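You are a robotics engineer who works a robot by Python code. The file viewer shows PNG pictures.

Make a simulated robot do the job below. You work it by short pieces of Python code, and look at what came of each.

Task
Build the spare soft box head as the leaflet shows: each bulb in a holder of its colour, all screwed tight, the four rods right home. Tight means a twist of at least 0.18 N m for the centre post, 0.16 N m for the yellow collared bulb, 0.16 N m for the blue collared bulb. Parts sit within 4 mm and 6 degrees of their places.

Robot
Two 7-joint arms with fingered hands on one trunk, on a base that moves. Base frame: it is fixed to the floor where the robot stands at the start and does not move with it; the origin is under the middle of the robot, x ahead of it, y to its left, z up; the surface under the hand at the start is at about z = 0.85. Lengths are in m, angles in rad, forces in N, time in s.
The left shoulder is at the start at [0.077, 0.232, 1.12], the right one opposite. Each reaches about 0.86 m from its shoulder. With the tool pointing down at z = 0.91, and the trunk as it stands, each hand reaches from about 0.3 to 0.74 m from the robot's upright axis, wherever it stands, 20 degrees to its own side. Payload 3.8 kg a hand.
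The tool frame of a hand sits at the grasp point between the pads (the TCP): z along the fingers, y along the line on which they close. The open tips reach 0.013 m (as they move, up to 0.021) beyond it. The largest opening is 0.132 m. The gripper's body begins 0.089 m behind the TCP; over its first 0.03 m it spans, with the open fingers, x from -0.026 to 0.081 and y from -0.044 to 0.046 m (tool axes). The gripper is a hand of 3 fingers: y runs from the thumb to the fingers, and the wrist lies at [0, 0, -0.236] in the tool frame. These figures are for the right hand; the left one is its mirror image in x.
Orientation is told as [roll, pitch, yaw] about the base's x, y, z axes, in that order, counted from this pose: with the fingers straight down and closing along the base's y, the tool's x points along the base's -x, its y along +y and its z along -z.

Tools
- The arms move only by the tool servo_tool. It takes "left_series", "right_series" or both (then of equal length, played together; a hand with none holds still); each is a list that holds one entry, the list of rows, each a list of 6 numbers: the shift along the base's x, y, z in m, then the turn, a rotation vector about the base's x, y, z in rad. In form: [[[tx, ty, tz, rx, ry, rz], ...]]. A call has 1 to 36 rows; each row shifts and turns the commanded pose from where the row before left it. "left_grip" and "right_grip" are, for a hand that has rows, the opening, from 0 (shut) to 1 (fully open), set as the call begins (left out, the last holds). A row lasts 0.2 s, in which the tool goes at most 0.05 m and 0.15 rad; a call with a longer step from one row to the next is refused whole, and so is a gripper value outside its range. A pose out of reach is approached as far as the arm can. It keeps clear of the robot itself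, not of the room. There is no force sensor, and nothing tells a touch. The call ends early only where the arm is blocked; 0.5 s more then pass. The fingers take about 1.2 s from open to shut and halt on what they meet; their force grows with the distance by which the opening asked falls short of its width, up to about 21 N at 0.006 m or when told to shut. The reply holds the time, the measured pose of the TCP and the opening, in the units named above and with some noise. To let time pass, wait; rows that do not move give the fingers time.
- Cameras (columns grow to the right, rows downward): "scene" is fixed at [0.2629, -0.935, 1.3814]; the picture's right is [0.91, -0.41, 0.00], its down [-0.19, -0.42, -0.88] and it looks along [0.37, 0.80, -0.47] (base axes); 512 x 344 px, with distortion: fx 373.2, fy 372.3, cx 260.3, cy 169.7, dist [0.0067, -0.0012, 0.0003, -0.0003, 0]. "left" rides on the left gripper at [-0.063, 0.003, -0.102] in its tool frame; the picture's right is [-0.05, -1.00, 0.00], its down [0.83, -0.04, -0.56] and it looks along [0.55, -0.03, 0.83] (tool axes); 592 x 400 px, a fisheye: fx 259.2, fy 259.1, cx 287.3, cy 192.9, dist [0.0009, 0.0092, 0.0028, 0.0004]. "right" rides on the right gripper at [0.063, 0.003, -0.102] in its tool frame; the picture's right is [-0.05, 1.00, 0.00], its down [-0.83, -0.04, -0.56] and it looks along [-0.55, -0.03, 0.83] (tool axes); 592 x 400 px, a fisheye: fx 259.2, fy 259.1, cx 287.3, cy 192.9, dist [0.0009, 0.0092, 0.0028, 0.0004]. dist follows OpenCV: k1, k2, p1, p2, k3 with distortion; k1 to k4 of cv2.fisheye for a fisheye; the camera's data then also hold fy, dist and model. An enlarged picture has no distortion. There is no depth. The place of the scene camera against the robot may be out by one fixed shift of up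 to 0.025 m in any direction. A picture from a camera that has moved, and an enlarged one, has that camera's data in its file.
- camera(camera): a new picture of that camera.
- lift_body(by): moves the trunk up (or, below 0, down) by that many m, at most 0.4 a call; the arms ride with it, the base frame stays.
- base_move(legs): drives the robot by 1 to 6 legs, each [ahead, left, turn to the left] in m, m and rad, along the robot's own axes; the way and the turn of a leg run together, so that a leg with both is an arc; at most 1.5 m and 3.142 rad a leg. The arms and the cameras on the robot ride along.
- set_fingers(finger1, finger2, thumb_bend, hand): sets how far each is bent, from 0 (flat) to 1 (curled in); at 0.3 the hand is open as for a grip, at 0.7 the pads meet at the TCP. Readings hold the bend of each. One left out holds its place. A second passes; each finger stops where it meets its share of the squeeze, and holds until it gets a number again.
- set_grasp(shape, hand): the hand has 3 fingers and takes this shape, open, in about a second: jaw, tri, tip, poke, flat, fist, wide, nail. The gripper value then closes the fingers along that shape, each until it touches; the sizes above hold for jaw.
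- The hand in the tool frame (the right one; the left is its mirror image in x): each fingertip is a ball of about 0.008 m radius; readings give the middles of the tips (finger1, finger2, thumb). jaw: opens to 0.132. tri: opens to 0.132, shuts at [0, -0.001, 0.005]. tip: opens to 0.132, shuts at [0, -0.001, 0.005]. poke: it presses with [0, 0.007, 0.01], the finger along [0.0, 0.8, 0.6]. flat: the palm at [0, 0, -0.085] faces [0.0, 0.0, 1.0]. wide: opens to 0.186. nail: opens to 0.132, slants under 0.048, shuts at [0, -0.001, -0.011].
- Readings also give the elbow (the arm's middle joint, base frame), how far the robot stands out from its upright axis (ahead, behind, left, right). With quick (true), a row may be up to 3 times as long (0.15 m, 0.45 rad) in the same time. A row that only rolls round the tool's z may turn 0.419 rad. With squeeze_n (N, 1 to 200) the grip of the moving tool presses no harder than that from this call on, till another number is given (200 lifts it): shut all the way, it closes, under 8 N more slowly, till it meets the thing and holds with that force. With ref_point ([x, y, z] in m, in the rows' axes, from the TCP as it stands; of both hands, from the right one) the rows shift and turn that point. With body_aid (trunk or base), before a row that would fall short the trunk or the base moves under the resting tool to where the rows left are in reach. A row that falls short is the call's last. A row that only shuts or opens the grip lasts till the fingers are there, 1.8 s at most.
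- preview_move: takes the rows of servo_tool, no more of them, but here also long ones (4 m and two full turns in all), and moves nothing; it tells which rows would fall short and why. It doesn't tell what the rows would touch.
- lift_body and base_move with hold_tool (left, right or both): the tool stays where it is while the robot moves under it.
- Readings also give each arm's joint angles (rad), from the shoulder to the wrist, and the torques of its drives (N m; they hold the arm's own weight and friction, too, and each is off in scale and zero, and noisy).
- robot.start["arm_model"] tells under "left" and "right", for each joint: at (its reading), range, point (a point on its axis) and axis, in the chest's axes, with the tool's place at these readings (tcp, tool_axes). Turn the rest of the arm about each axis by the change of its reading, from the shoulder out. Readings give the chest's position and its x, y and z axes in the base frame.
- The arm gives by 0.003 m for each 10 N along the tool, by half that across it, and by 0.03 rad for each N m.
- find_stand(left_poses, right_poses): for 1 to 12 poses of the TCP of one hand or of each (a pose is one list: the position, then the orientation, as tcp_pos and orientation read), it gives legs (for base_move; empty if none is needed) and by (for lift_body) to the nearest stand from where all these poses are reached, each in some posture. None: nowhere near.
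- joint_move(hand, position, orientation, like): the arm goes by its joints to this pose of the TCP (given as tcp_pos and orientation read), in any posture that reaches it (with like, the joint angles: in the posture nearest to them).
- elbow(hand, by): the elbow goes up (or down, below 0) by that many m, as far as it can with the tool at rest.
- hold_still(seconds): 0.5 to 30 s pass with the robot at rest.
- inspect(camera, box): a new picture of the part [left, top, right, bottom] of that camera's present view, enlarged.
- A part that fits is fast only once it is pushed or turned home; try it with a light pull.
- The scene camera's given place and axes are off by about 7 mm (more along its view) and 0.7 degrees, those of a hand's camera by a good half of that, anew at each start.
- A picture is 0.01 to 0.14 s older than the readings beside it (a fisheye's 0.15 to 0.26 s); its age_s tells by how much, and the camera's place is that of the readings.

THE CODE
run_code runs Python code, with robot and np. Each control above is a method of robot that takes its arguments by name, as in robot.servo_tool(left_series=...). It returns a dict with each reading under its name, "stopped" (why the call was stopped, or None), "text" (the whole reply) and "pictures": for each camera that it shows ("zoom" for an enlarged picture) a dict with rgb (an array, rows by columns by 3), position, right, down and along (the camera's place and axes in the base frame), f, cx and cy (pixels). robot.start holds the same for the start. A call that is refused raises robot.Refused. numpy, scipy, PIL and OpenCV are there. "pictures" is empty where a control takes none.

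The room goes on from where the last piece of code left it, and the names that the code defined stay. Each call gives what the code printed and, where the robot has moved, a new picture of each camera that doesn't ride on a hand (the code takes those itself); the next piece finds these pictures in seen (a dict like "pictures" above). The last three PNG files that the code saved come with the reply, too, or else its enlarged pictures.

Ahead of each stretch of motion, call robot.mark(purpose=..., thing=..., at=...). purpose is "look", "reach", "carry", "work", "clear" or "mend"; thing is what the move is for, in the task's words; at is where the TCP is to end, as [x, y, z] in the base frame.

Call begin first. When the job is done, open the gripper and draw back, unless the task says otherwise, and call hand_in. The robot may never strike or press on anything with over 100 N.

Request:
begin()

```text
The code runs in /workdir/runs/start0.
time_s: 0.0
left_tcp_pos: [0.476, 0.0197, 1.1556]
left_orientation: [0.0, -0.001, 0.003]
left_gripper_width: 0.1317
left_shape: jaw
left_bend: [0.3, 0.3, 0.3]
left_fingertips: [[-0.0121, 0.074, 0.0048], [0.0124, 0.0738, 0.0051], [0.0005, -0.075, 0.0039]]
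left_joint angles: [2.527, 0.768, -1.4, 1.318, -1.023, 1.826, -0.4]
left_joint torques: [12.95, 4.93, 3.92, -2.97, 0.04, -0.01, -0.04]
left_elbow: [0.3417, 0.2701, 1.3032]
right_tcp_pos: [0.384, -0.3584, 1.1044]
right_orientation: [-0.001, 0.0, 0.001]
right_gripper_width: 0.1319
right_shape: jaw
right_bend: [0.3, 0.3, 0.3]
right_fingertips: [[0.0121, 0.0736, 0.0046], [-0.0119, 0.0741, 0.0054], [0.0002, -0.0755, 0.0043]]
right_joint angles: [0.403, 2.213, 0.382, 1.833, 2.258, -1.689, -1.018]
right_joint torques: [6.73, 8.58, 4.42, -2.71, 0.01, -0.01, 0.06]
right_elbow: [0.1213, -0.4927, 1.2865]
trunk travel left (down, up): [-0.4, 0.082]
robot x, y, heading: [-0.0002, -0.0026, 0.007]
stands out: [0.563, 0.28, 0.336, 0.573]
chest position: [0.0335, -0.0006, 1.1011]
chest axes: [[0.9148, 0.0, -0.4039], [0.0, 1.0, 0.0], [0.4039, 0.0, 0.9148]]
at 0 s; pictures: scene
```

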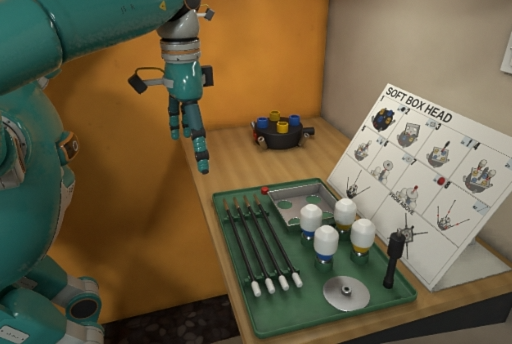

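```python
from PIL import Image
import json
def sv(p,name,scale=1):
    im=Image.fromarray(np.asarray(p['rgb']).astype('uint8'))
    if scale!=1: im=im.resize((int(im.width*scale),int(im.height*scale)),Image.LANCZOS)
    im.save(name)
print(robot.start.keys())
print(robot.start['arm_model'])
z=robot.inspect(camera='scene',box=[325,75,512,300]); print(z['text']); p=z['pictures']['zoom']; print({k:v for k,v in p.items() if k!='rgb'},p['rgb'].shape); sv(p,'a.png')
z=robot.inspect(camera='scene',box=[205,170,425,344]);sv(z['pictures']['zoom'],'b.png')
z=robot.inspect(camera='scene',box=[240,100,330,160]);sv(z['pictures']['zoom'],'c.png')
```

```text
dict_keys(['stopped', 'text', 'time_s', 'left_tcp_pos', 'left_orientation', 'left_gripper_width', 'left_shape', 'left_bend', 'left_fingertips', 'left_joint angles', 'left_joint torques', 'left_elbow', 'right_tcp_pos', 'right_orientation', 'right_gripper_width', 'right_shape', 'right_bend', 'right_fingertips', 'right_joint angles', 'right_joint torques', 'right_elbow', 'trunk travel left (down, up)', 'robot x, y, heading', 'stands out', 'chest position', 'chest axes', 'pictures', 'arm_model'])
{'left': {'at': [2.52724, 0.76829, -1.39993, 1.31685, -1.02224, 1.82596, -0.39881], 'range': [[-1.15192, 2.96706], [-0.40143, 2.56563], [-2.56563, 2.56563], [0.03491, 2.51327], [-2.86234, 2.86234], [-2.00713, 2.00713], [-3.00197, 3.00197]], 'point': [[0.02, 0.1739, 0.0], [0.0318, 0.232, 0.0354], [0.0815, 0.2528, 0.1157], [0.2011, 0.2726, 0.3083], [0.2381, 0.2012, 0.3673], [0.2872, 0.0209, 0.4449], [0.3094, 0.0209, 0.3946]], 'axis': [[0.0, -0.9553, -0.2955], [-0.8171, -0.1704, 0.5507], [-0.5144, -0.2157, -0.83], [0.8495, 0.0043, -0.5276], [-0.2429, 0.891, -0.3837], [0.8427, 0.3897, 0.3715], [-0.4036, 0.0006, 0.9149]], 'slides': [False, False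, False, False, False, False, False], 'tcp': [0.3826, 0.0208, 0.2287], 'tool_axes': [[-0.9149, -0.0015, -0.4036], [-0.0011, 1.0, -0.0011], [0.4036, -0.0006, -0.9149]]}, 'right': {'at': [0.40369, 2.21378, 0.38293, 1.8319, 2.25898, -1.69035, -1.0184], 'range': [[-1.15192, 2.96706], [-0.40143, 2.56563], [-2.56563, 2.56563], [0.03491, 2.51327], [-2.86234, 2.86234], [-2.00713, 2.00713], [-3.00197, 3.00197]], 'point': [[0.02, -0.1739, 0.0], [0.028, -0.2424, 0.0016], [0.0152, -0.3206, 0.0571], [0.0066, -0.4935, 0.2049], [0.0773, -0.4645, 0.269], [0.2239, -0.359, 0.3602], [0.2462, -0.359, 0.3099]], 'axis': [[0.0, -0.9553, 0.2955], [-0.9196, -0.1161, -0.3752], [-0.1321, -0.8083, 0.5738], [-0.6867, 0.492, 0.5351], [0.7247, 0.521, 0.451], [0.4801, -0.8512, 0.212], [0.4044, 0.0003, -0.9146]], 'slides': [False, False, False, False, False, False, False], 'tcp': [0.3195, -0.359, 0.1441], 'tool_axes': [[-0.9146, 0.0, -0.4044], [-0.0001, 1.0, 0.0003], [0.4044, 0.0003, -0.9146]]}}
1.53 times; it has an f, cx and cy of its own
{'position': array([ 0.2629, -0.935 ,  1.3814]), 'right': array([ 0.9102, -0.4141,  0.    ]), 'down': array([-0.1933, -0.425 , -0.8843]), 'along': array([ 0.3662,  0.8049, -0.4669]), 'f': 572.3, 'cx': 110.8, 'cy': 145.4, 'age_s': 0.109} (346, 512, 3)
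at 0 s; pictures: a.png, b.png, c.png
```

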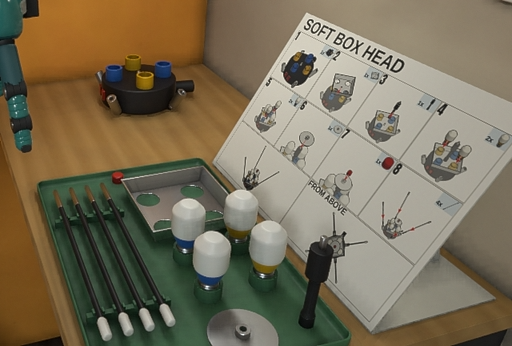

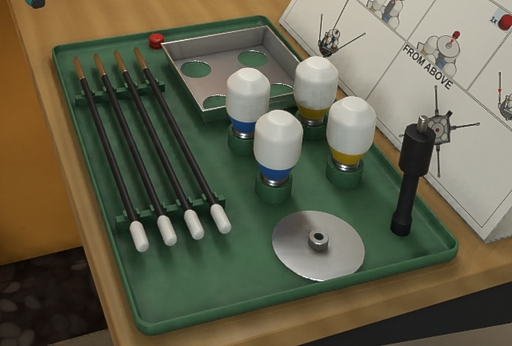

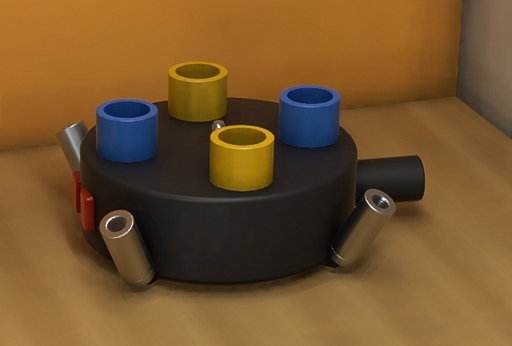

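```python
z=robot.inspect(camera='scene',box=[355,95,445,160]);sv(z['pictures']['zoom'],'a.png',2)
z=robot.inspect(camera='scene',box=[420,125,510,205]);sv(z['pictures']['zoom'],'b.png',2)
z=robot.inspect(camera='scene',box=[340,135,430,215]);sv(z['pictures']['zoom'],'c.png',2)
```

```text
at 0 s; pictures: a.png, b.png, c.png
```

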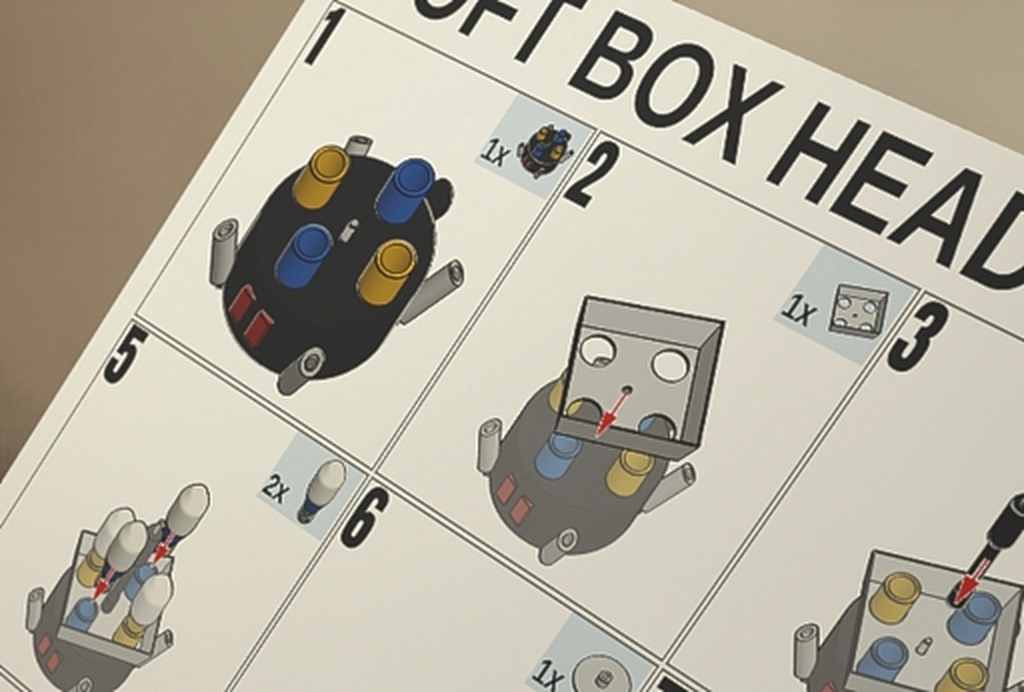

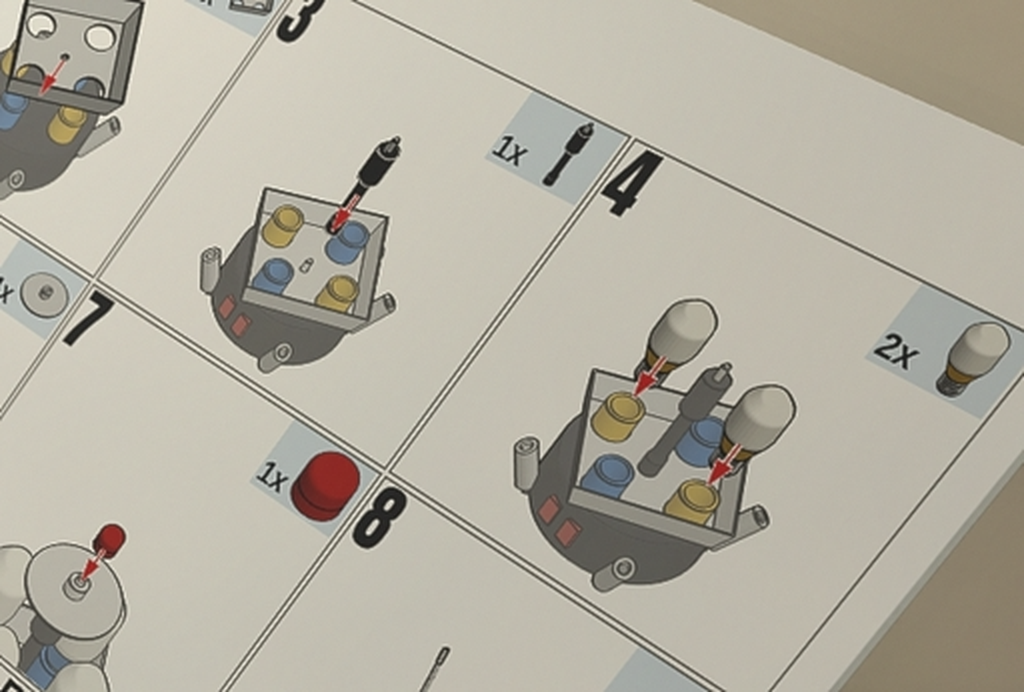

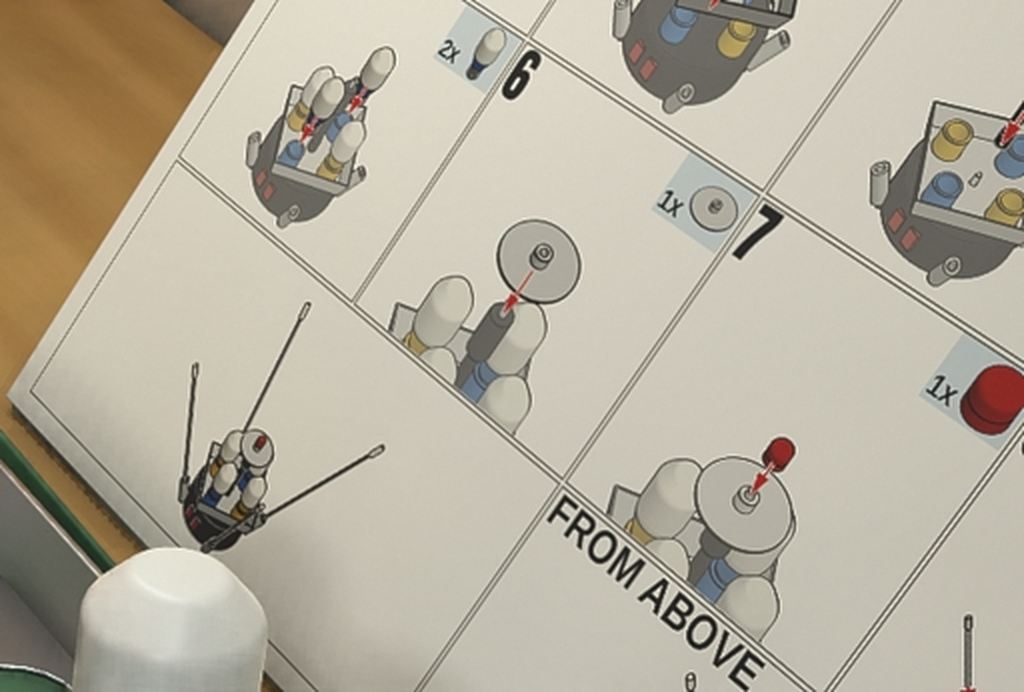

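```python
L0=robot.camera(camera='left')['pictures']['left'];sv(L0,'a.png',2)
R0=robot.camera(camera='right')['pictures']['right'];sv(R0,'b.png',2)
z=robot.inspect(camera='scene',box=[380,175,490,270]);sv(z['pictures']['zoom'],'c.png',2)
for p in (L0,R0): print({k:v for k,v in p.items() if k!='rgb'})
```

```text
{'position': array([0.5397, 0.0226, 1.2563]), 'right': array([ 5.360e-02, -9.986e-01,  6.000e-04]), 'down': array([-0.8304, -0.0443,  0.5554]), 'along': array([-0.5545, -0.0302, -0.8315]), 'f': 259.2, 'cx': 287.3, 'cy': 192.9, 'fy': 259.1, 'dist': array([0.0009, 0.0092, 0.0028, 0.0004]), 'model': 'fisheye', 'age_s': 0.173}
{'position': array([ 0.3205, -0.3569,  1.2061]), 'right': array([5.060e-02, 9.988e-01, 7.000e-04]), 'down': array([ 0.8304, -0.0425,  0.5555]), 'along': array([ 0.5548, -0.0275, -0.8315]), 'f': 259.2, 'cx': 287.3, 'cy': 192.9, 'fy': 259.1, 'dist': array([0.0009, 0.0092, 0.0028, 0.0004]), 'model': 'fisheye', 'age_s': 0.23}
at 0 s; pictures: a.png, b.png, c.png
```

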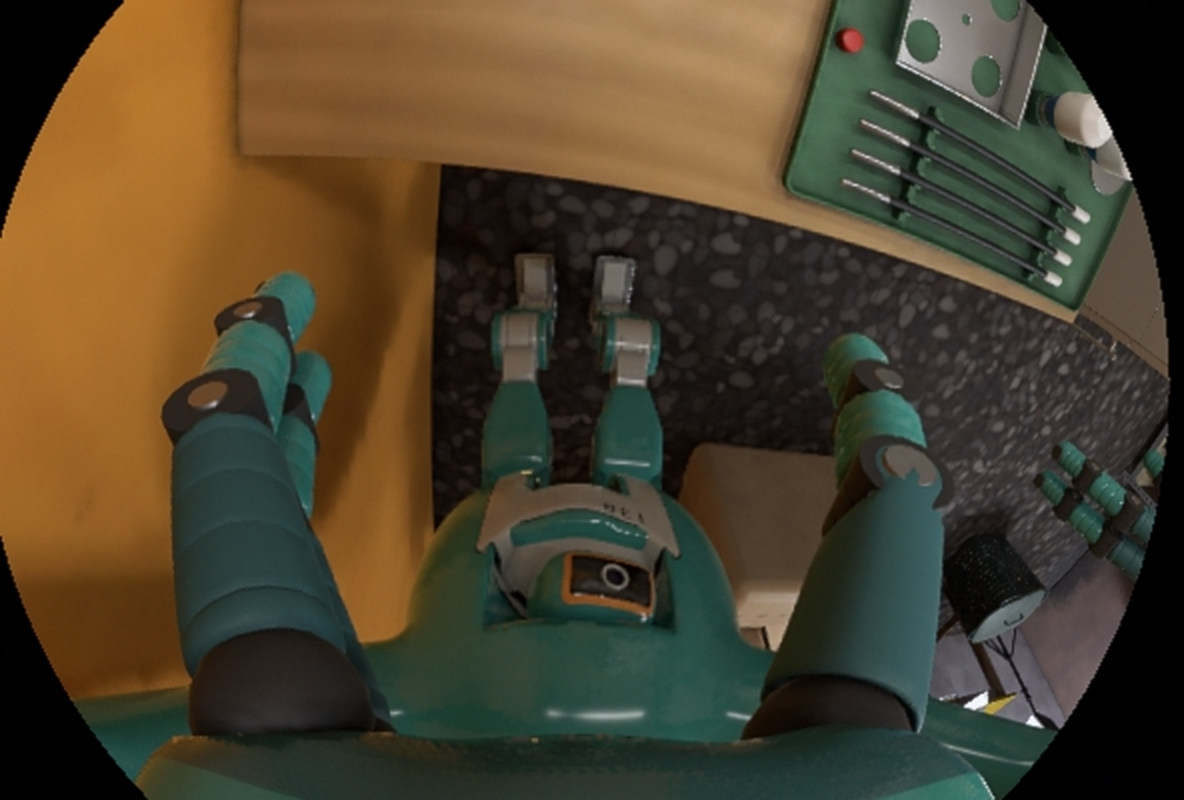

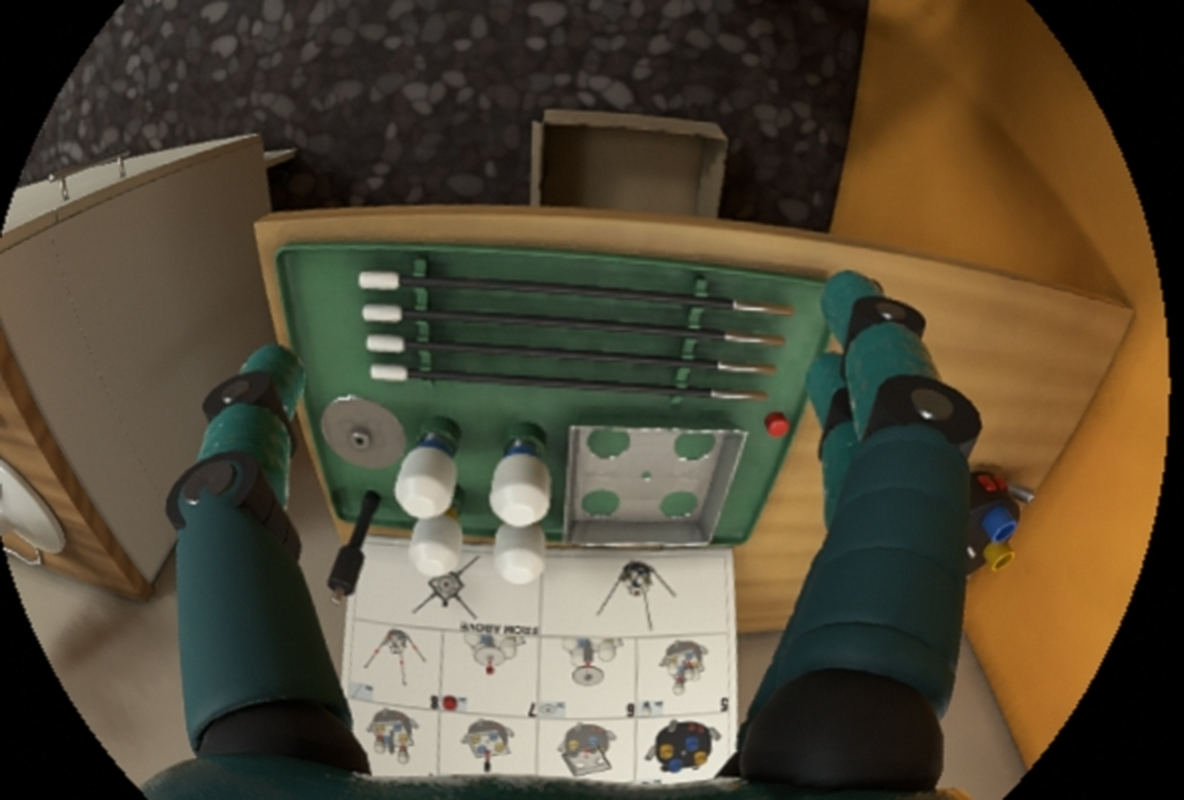

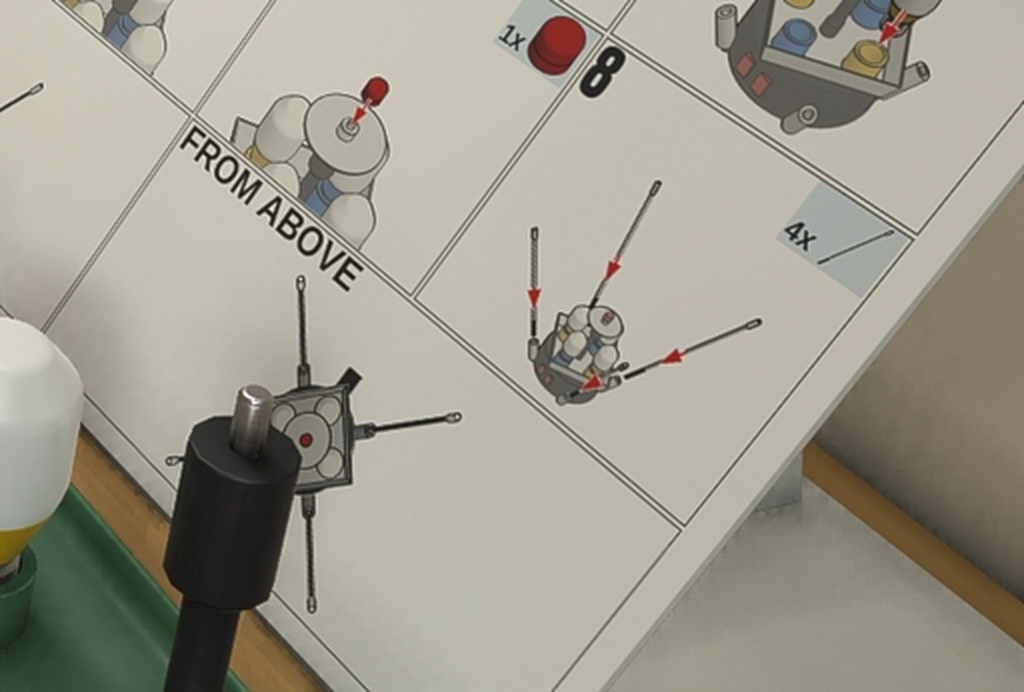

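```python
import cv2
from scipy.spatial.transform import Rotation as Rot
from scipy.optimize import least_squares
np.set_printoptions(precision=4,suppress=True,linewidth=160)
def axes(p): return np.array([p['right'],p['down'],p['along']],float)
def ray(p,u,v):
    fx=p['f'];fy=p.get('fy',fx)
    K=np.array([[fx,0,p['cx']],[0,fy,p['cy']],[0,0,1.]])
    pt=np.array([[[u,v]]],float)
    if p.get('model')=='fisheye':
        x=cv2.fisheye.undistortPoints(pt,K,np.array(p['dist'],float))[0,0]
    elif 'dist' in p:
        x=cv2.undistortPoints(pt,K,np.array(p['dist'],float))[0,0]
    else: x=np.array([(u-p['cx'])/fx,(v-p['cy'])/fy])
    d=axes(p).T@np.array([x[0],x[1],1.]);return np.array(p['position'],float),d/np.linalg.norm(d)
def proj(p,X):
    X=np.atleast_2d(np.array(X,float));c=(X-np.array(p['position']))@axes(p).T
    fx=p['f'];fy=p.get('fy',fx)
    if p.get('model')=='fisheye':
        r=np.hypot(c[:,0],c[:,1]);th=np.arctan2(r,c[:,2]);k=p['dist']
        td=th*(1+k[0]*th**2+k[1]*th**4+k[2]*th**6+k[3]*th**8)
        x=c[:,:2]*(td/np.maximum(r,1e-12))[:,None]
    elif 'dist' in p:
        x=cv2.projectPoints(c,np.zeros(3),np.zeros(3),np.eye(3),np.array(p['dist'],float))[0][:,0]
    else: x=c[:,:2]/c[:,2:]
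    return np.c_[x[:,0]*fx+p['cx'],x[:,1]*fy+p['cy']]
def onz(p,u,v,z):
    o,d=ray(p,u,v);return o+d*(z-o[2])/d[2]
def tri(*obs):
    A=np.zeros((3,3));b=np.zeros(3);rs=[]
    for p,u,v in obs:
        o,d=ray(p,u,v);M=np.eye(3)-np.outer(d,d);A+=M;b+=M@o;rs.append((o,M))
    X=np.linalg.solve(A,b);return X,[round(float(np.linalg.norm(M@(X-o))),4) for o,M in rs]
def zoom(cam,box,name=None,s=2):
    p=robot.inspect(camera=cam,box=[int(round(b)) for b in box])['pictures']['zoom']
    if name: sv(p,name,s)
    return p
def px(u,v,s=2): return ((u+0.5)/s-0.5,(v+0.5)/s-0.5)
Rz1=zoom('right',[150,180,290,310],'a.png')
Rz2=zoom('right',[270,180,410,290],'b.png')
Rz3=zoom('right',[440,210,540,310],'c.png')
print(Rz1['rgb'].shape,{k:v for k,v in Rz1.items() if k!='rgb'})
```

```text
(592, 592, 3) {'position': array([ 0.3205, -0.3569,  1.2061]), 'right': array([0.0506, 0.9988, 0.0007]), 'down': array([ 0.8304, -0.0425,  0.5555]), 'along': array([ 0.5548, -0.0275, -0.8315]), 'f': 918.1, 'cx': 581.5, 'cy': 73.0, 'age_s': 0.23}
at 0 s; pictures: a.png, b.png, c.png
```

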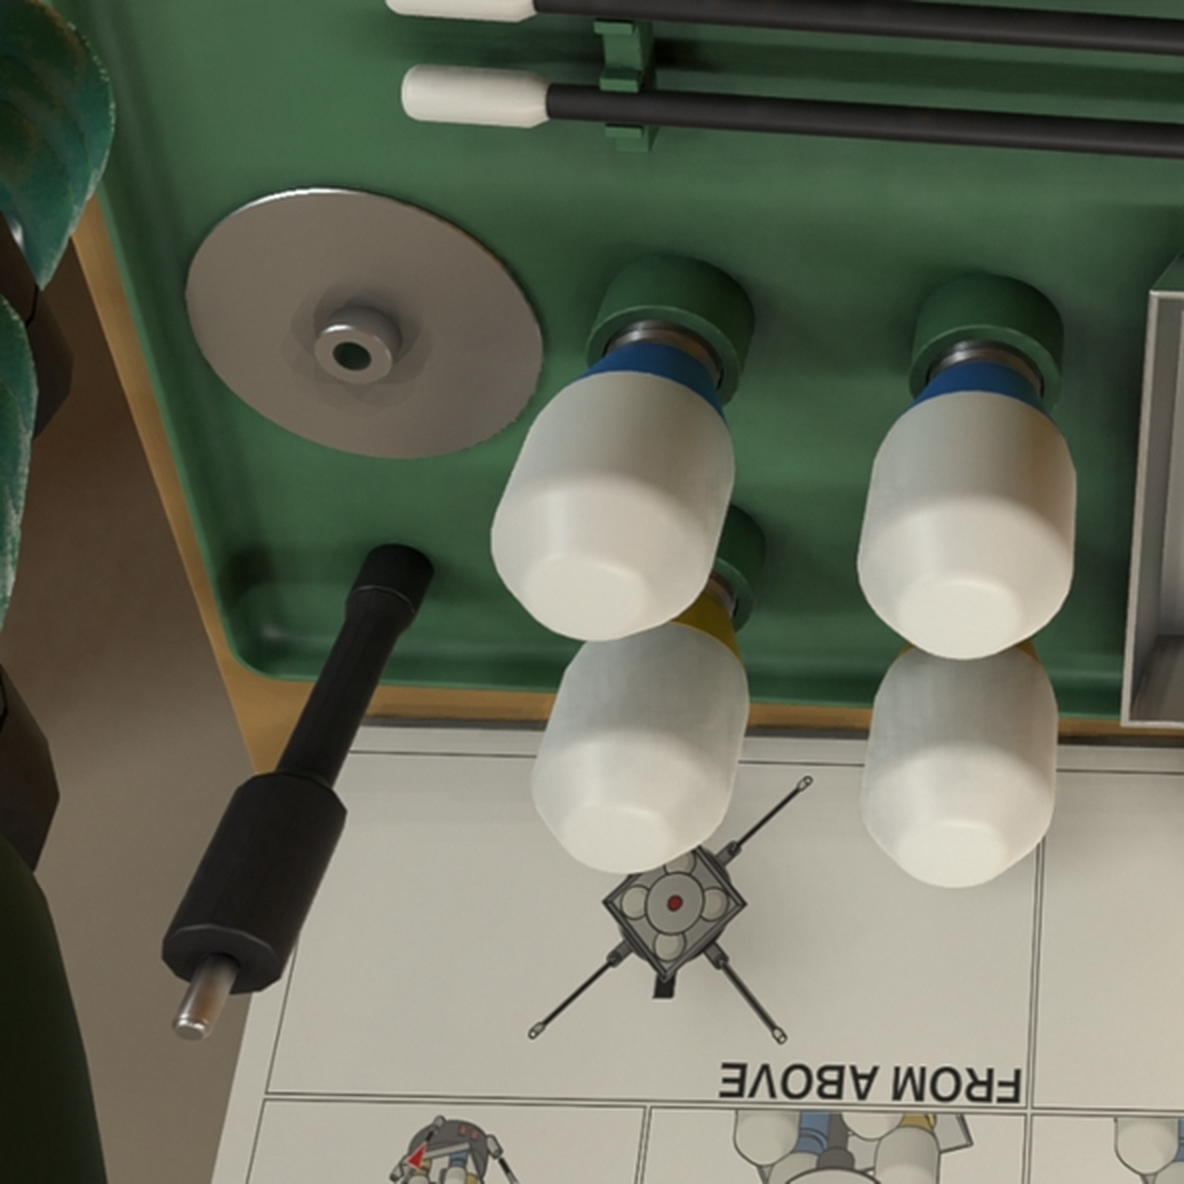

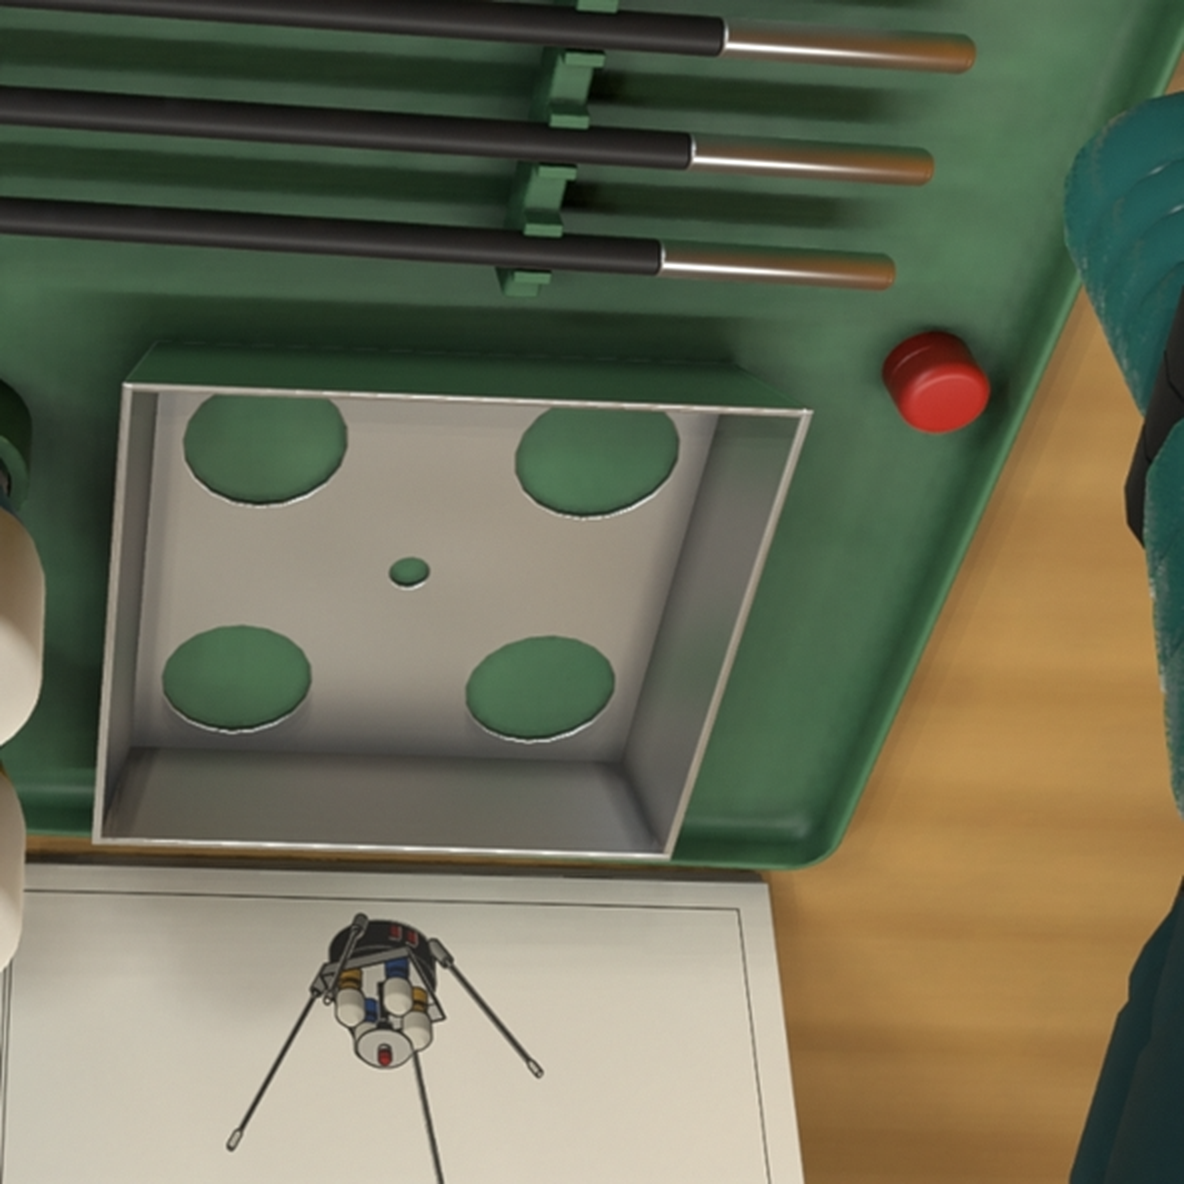

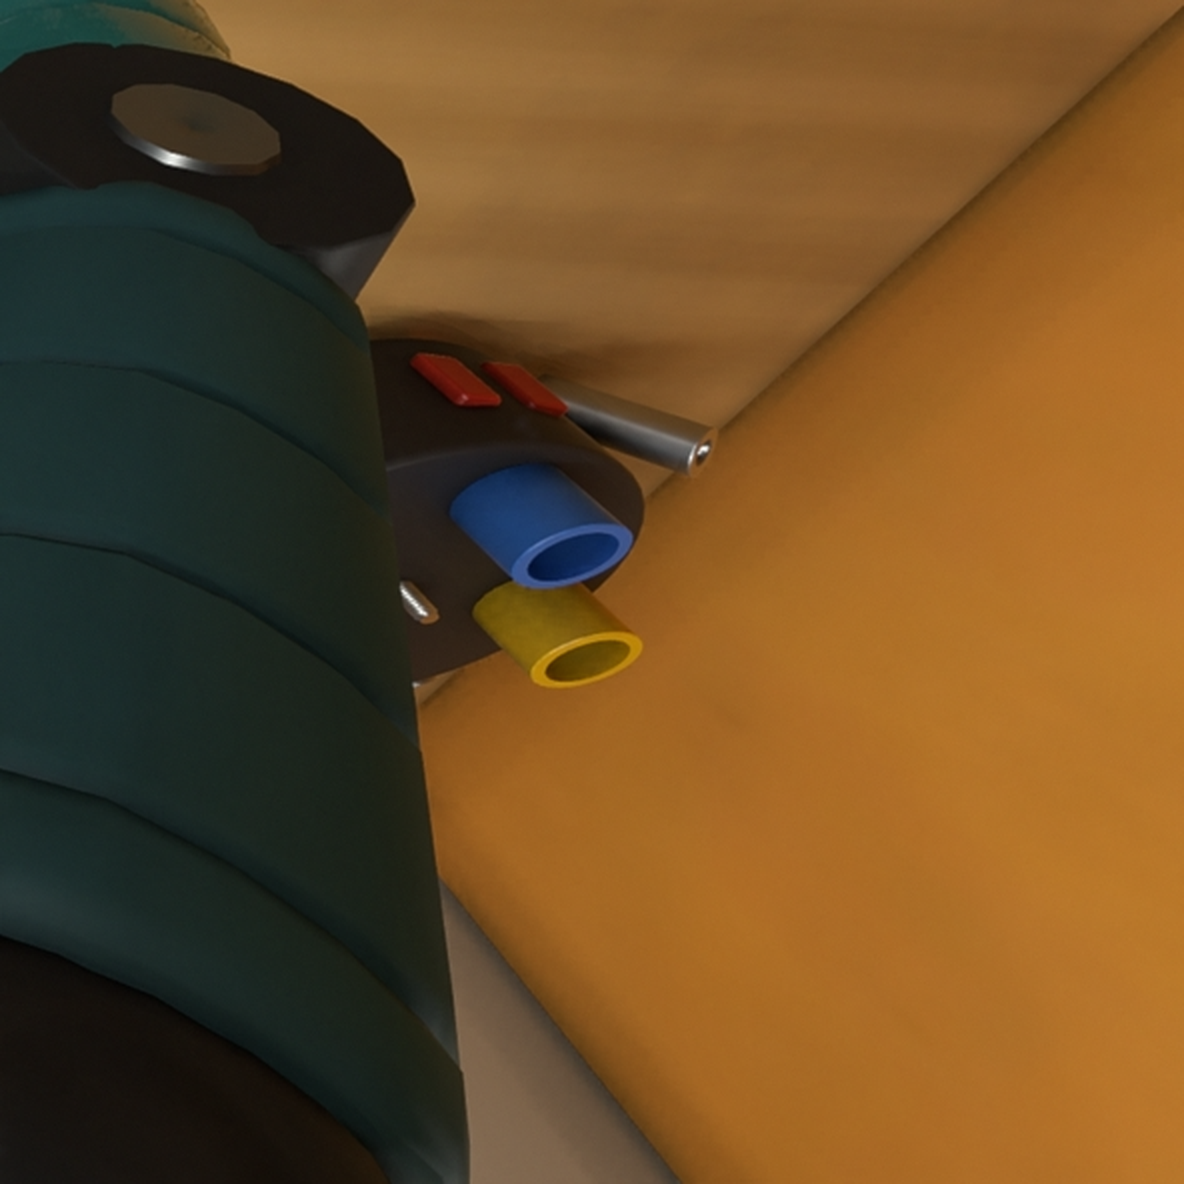

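```python
Sz1=zoom('scene',[310,215,415,315],'a.png')
Sz2=zoom('scene',[250,172,345,235],'b.png')
Sz3=zoom('scene',[243,100,323,155],'c.png')
```

```text
at 0 s; pictures: a.png, b.png, c.png
```

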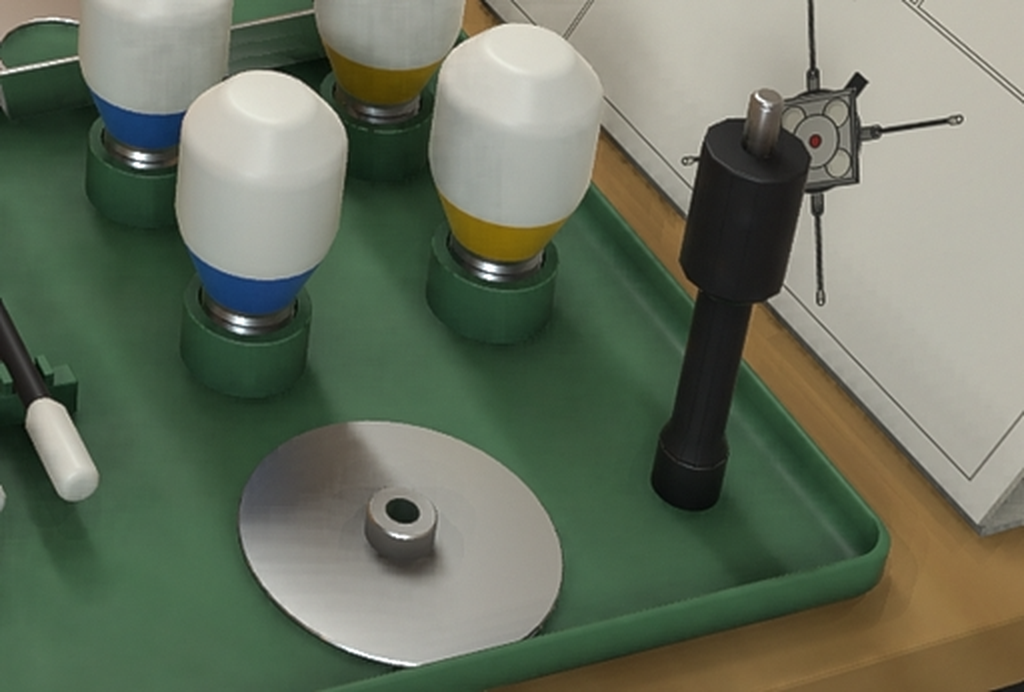

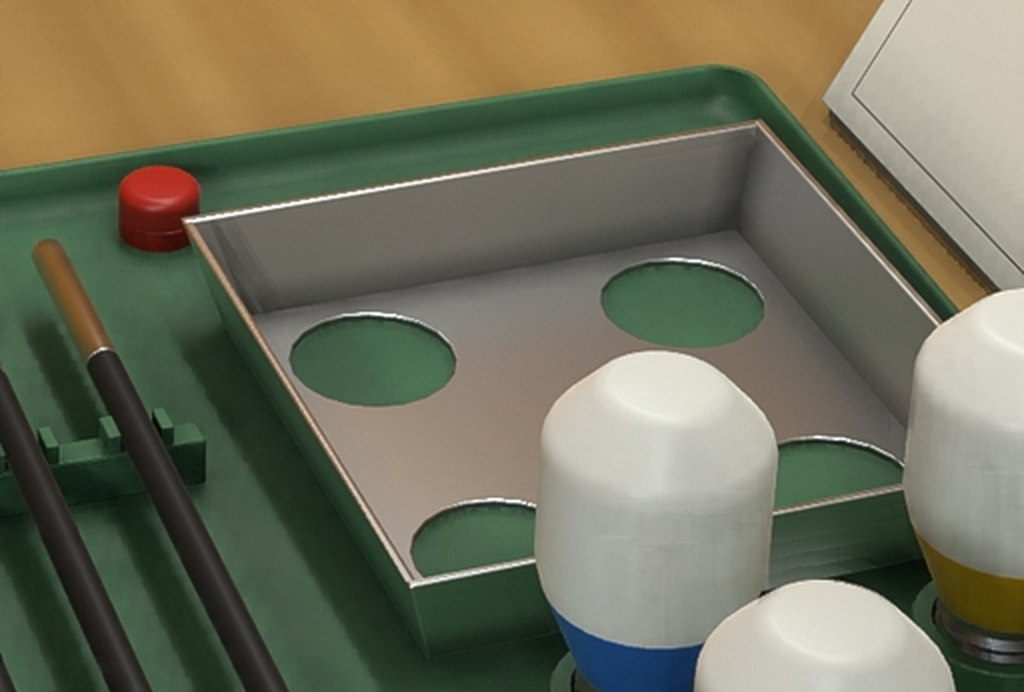

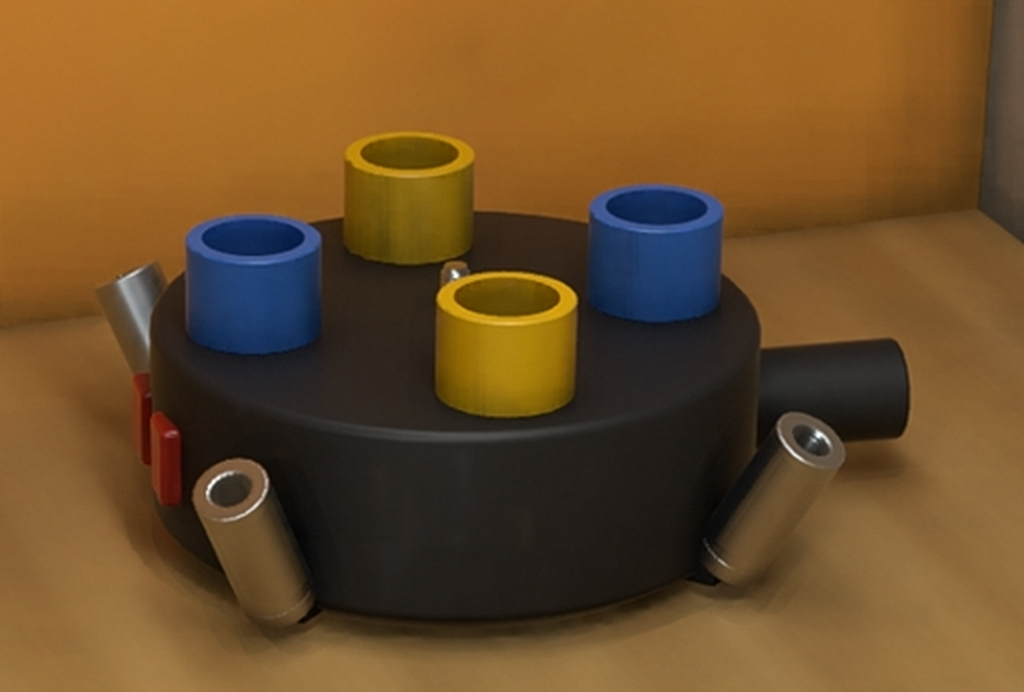

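```python
Lz1=zoom('left',[400,0,540,110],'a.png')
Sz4=zoom('scene',[210,185,315,305],'b.png')
Rz4=zoom('right',[160,110,420,210],'c.png')
```

```text
at 0 s; pictures: a.png, b.png, c.png
```

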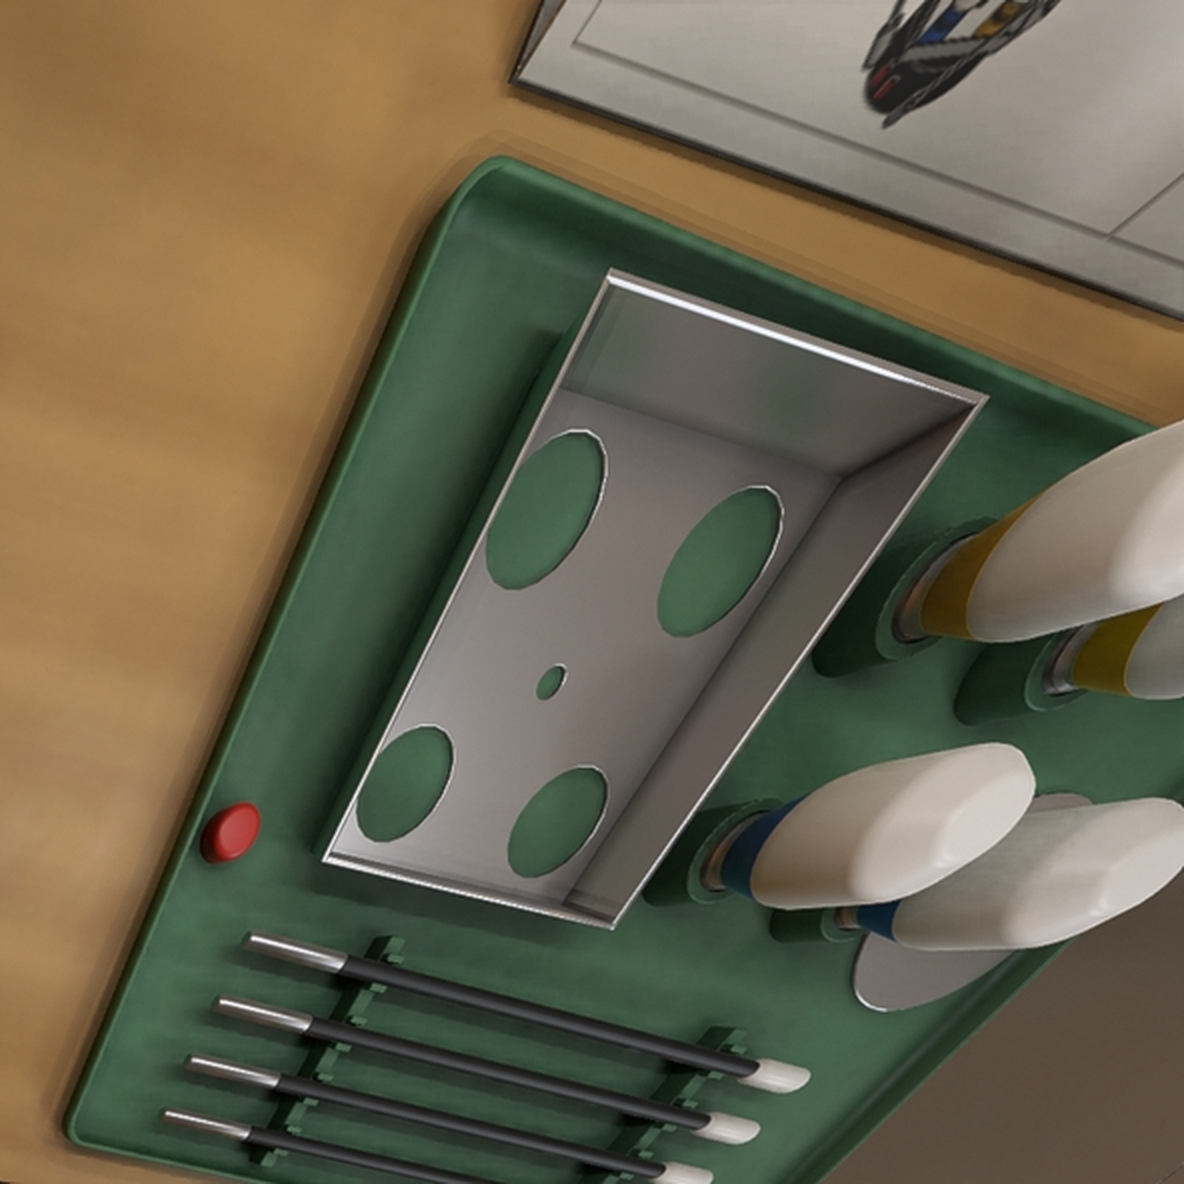

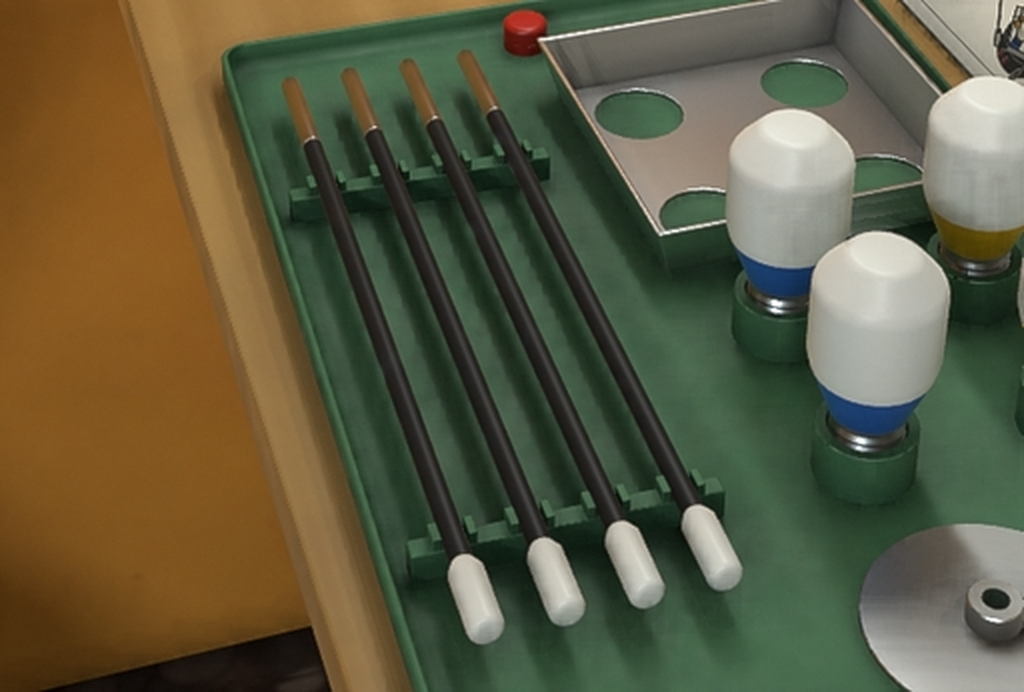

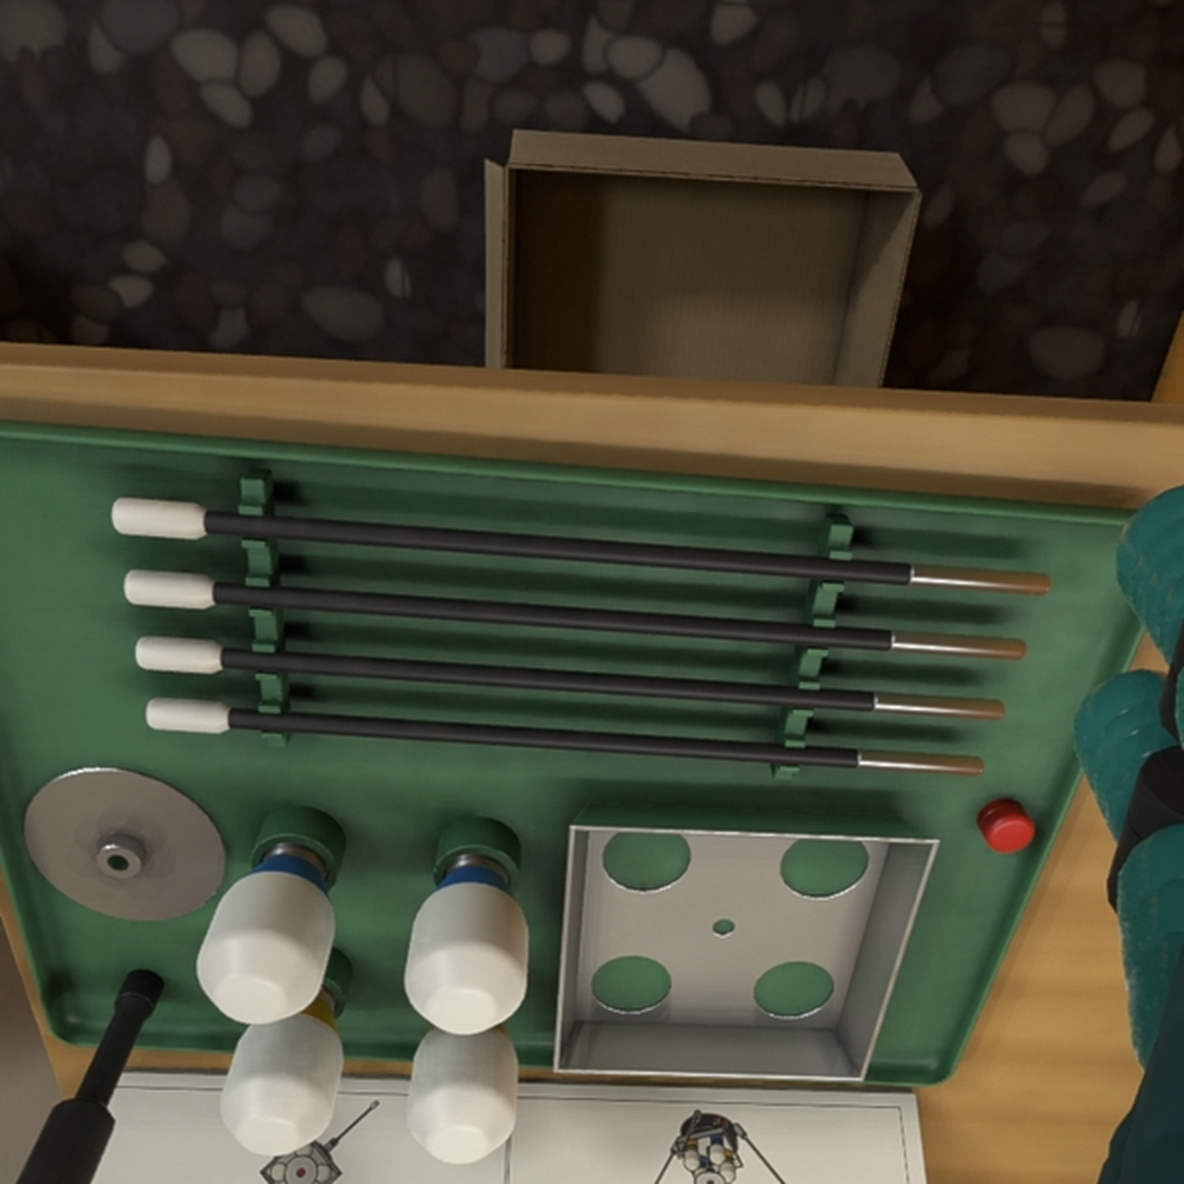

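```python
CAL={'scene':np.zeros(6),'left':np.zeros(6),'right':np.zeros(6)}
def cor(p,c=None):
    c=CAL[p['cam']] if c is None else c
    A=axes(p); U,_,Vt=np.linalg.svd(A);A=U@Vt
    q=dict(p);q['position']=np.array(p['position'])+A.T@c[:3]
    A2=Rot.from_rotvec(c[3:]).as_matrix().T@A
    q['right'],q['down'],q['along']=A2;return q
for p in (Rz1,Rz2,Rz3,Rz4,R0):p['cam']='right'
for p in (Lz1,L0):p['cam']='left'
for p in (Sz1,Sz2,Sz3,Sz4):p['cam']='scene'
OBS=[]
def ob(name,*l):
    for p,u,v in l: OBS.append((name,p,*px(u,v)))
ob('pA',(Rz2,811,410),(Sz2,184,220),(Lz1,323,862))
ob('pB',(Rz2,670,857),(Sz2,759,121),(Lz1,611,269))
ob('pC',(Rz2,94,841),(Lz1,989,397))
ob('pD',(Rz2,125,384),(Sz2,411,586),(Lz1,613,928))
ob('p0',(Rz2,409,572),(Lz1,551,682))
ob('hA',(Rz2,597,458),(Sz2,373,360),(Lz1,405,783))
ob('hB',(Rz2,540,688),(Sz2,682,303),(Lz1,547,510))
ob('hC',(Rz2,237,678),(Lz1,720,561))
ob('hD',(Rz2,265,447),(Lz1,558,821))
ob('cap',(Rz2,945,398),(Sz2,160,185),(Lz1,234,831))
ob('r4j',(Rz2,660,258),(Sz2,101,358),(Lz1,343,964))
ob('r4t',(Rz2,893,272),(Sz2,46,249),(Lz1,246,942))
ob('r1j',(Rz4,911,574),(Sz4,311,143),(Lz1,247,1134))
ob('r1t',(Rz4,1048,584),(Sz4,290,83),(Lz1,164,1115))
ob('r4w',(Rz4,229,718),(Sz4,694,512),(Lz1,752,1071))
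ob('r1w',(Rz4,205,521),(Sz4,462,561))
ob('r1e',(Rz4,115,516),(Sz4,487,630))
ob('post',(Rz1,191,1028),(Sz1,766,96))
ob('disc',(Rz1,352,355),(Sz1,402,510))
ob('b1',(Rz1,586,594),(Sz1,266,92))
ob('b2',(Rz1,963,613),(Sz2,658,382))
ob('y1',(Rz1,621,838),(Sz1,526,48))
ob('y2',(Rz1,953,852),(Sz4,998,92))
ob('HBn',(Rz3,573,555),(Sz3,254,236))
ob('HYl',(Rz3,586,659),(Sz3,409,152))
ob('stud',(Rz3,430,613),(Sz3,455,268))
ob('Snl',(Rz3,703,451),(Sz3,128,277))
def bundle(OBS,extra=None,verbose=True,known={}):
    names=sorted({o[0] for o in OBS}-set(known),key=[o[0] for o in OBS].index)
    X0=[tri(*[(cor(p),u,v) for n,p,u,v in OBS if n==nm])[0] for nm in names]
    cams=['scene','left','right']
    sig={'scene':np.r_[[.015]*3,[.012]*3],'left':np.r_[[.003]*3,[.007]*3],'right':np.r_[[.003]*3,[.007]*3]}
    def f(x):
        C={c:x[6*i:6*i+6] for i,c in enumerate(cams)};P=dict(zip(names,x[18:].reshape(-1,3)));P.update(known)
        cache={};r=[]
        for n,p,u,v in OBS:
            if id(p) not in cache: cache[id(p)]=cor(p,C[p['cam']])
            q=cache[id(p)];e=proj(q,P[n])[0]-[u,v]
            r+=list(e/q['f']*np.linalg.norm(P[n]-q['position'])/0.0005)
        for c in cams:r+=list(C[c]/sig[c])
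        if extra:r+=list(extra(P,C))
        return np.array(r)
    s=least_squares(f,np.r_[np.concatenate([CAL[c] for c in cams]),np.ravel(X0)],loss='soft_l1',f_scale=2)
    C={c:s.x[6*i:6*i+6] for i,c in enumerate(cams)};P=dict(zip(names,s.x[18:].reshape(-1,3)))
    if verbose:
        r=s.fun[:2*len(OBS)].reshape(-1,2)
        for n in names: print(n,P[n],[round(float(np.hypot(*r[i]))*.5,1) for i,o in enumerate(OBS) if o[0]==n])
        print(C)
    return P,C
def ex(P,C):
    return [(P[a][2]-P[b][2])/.0005 for a,b in [('pA','pB'),('pA','pC'),('pA','pD'),('hA','hC'),('hB','hD'),('hA','hB'),('b1','y2'),('b2','y1'),('b1','b2'),('r1j','r4w'),('r4j','r1w'),('r1j','r1w'),('HBn','HYl')]]
P,C=bundle(OBS,ex)
```

```text
pA [ 0.591  -0.2219  0.8818] [0.2, 0.3, 0.2]
pB [ 0.7364 -0.2377  0.8819] [0.2, 0.2, 0.1]
pC [ 0.7199 -0.3838  0.8819] [0.3, 0.0]
pD [ 0.5749 -0.3675  0.8817] [0.5, 0.2, 0.2]
p0 [ 0.6556 -0.3028  0.8576] [0.5, 0.1]
hA [ 0.6224 -0.2598  0.8577] [0.3, 0.7, 0.2]
hB [ 0.6988 -0.2687  0.858 ] [0.3, 0.6, 0.3]
hC [ 0.6904 -0.3457  0.8576] [0.2, 0.0]
hD [ 0.6137 -0.337   0.8578] [0.7, 0.2]
cap [ 0.6013 -0.1858  0.8677] [0.9, 0.8, 0.4]
r4j [ 0.5556 -0.2559  0.874 ] [0.6, 0.3, 0.4]
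r4t [ 0.5622 -0.2064  0.8726] [0.4, 0.8, 0.5]
r1j [ 0.4786 -0.2449  0.8739] [0.5, 0.1, 0.3]
r1t [ 0.4857 -0.1964  0.8726] [0.8, 0.4, 0.4]
r4w [ 0.5218 -0.4932  0.8741] [0.4, 0.1, 0.2]
r1w [ 0.4453 -0.4826  0.874 ] [0.1, 0.1]
r1e [ 0.4415 -0.5116  0.8742] [0.2, 0.2]
post [ 0.6737 -0.5736  0.9863] [0.2, 0.2]
disc [ 0.5931 -0.5584  0.8677] [0.2, 0.2]
b1 [ 0.593  -0.4821  0.9478] [0.4, 0.9]
b2 [ 0.6032 -0.408   0.9476] [0.2, 0.3]
y1 [ 0.6704 -0.4925  0.9474] [0.2, 0.3]
y2 [ 0.6816 -0.4193  0.9475] [0.9, 0.6]
HBn [0.7307 0.1201 0.9365] [0.3, 0.3]
HYl [0.7962 0.1613 0.9366] [0.1, 0.3]
stud [0.785  0.1098 0.9226] [0.1, 0.1]
Snl [0.7296 0.204  0.8965] [0.2, 0.5]
{'scene': array([-0.0004,  0.0118, -0.003 , -0.0088, -0.0139, -0.0011]), 'left': array([ 0.0007,  0.0024, -0.0008, -0.004 ,  0.0003,  0.0048]), 'right': array([0.0011, 0.0003, 0.0022, 0.0023, 0.0081, 0.0077])}
at 0 s; pictures: none, as the robot has not moved
```

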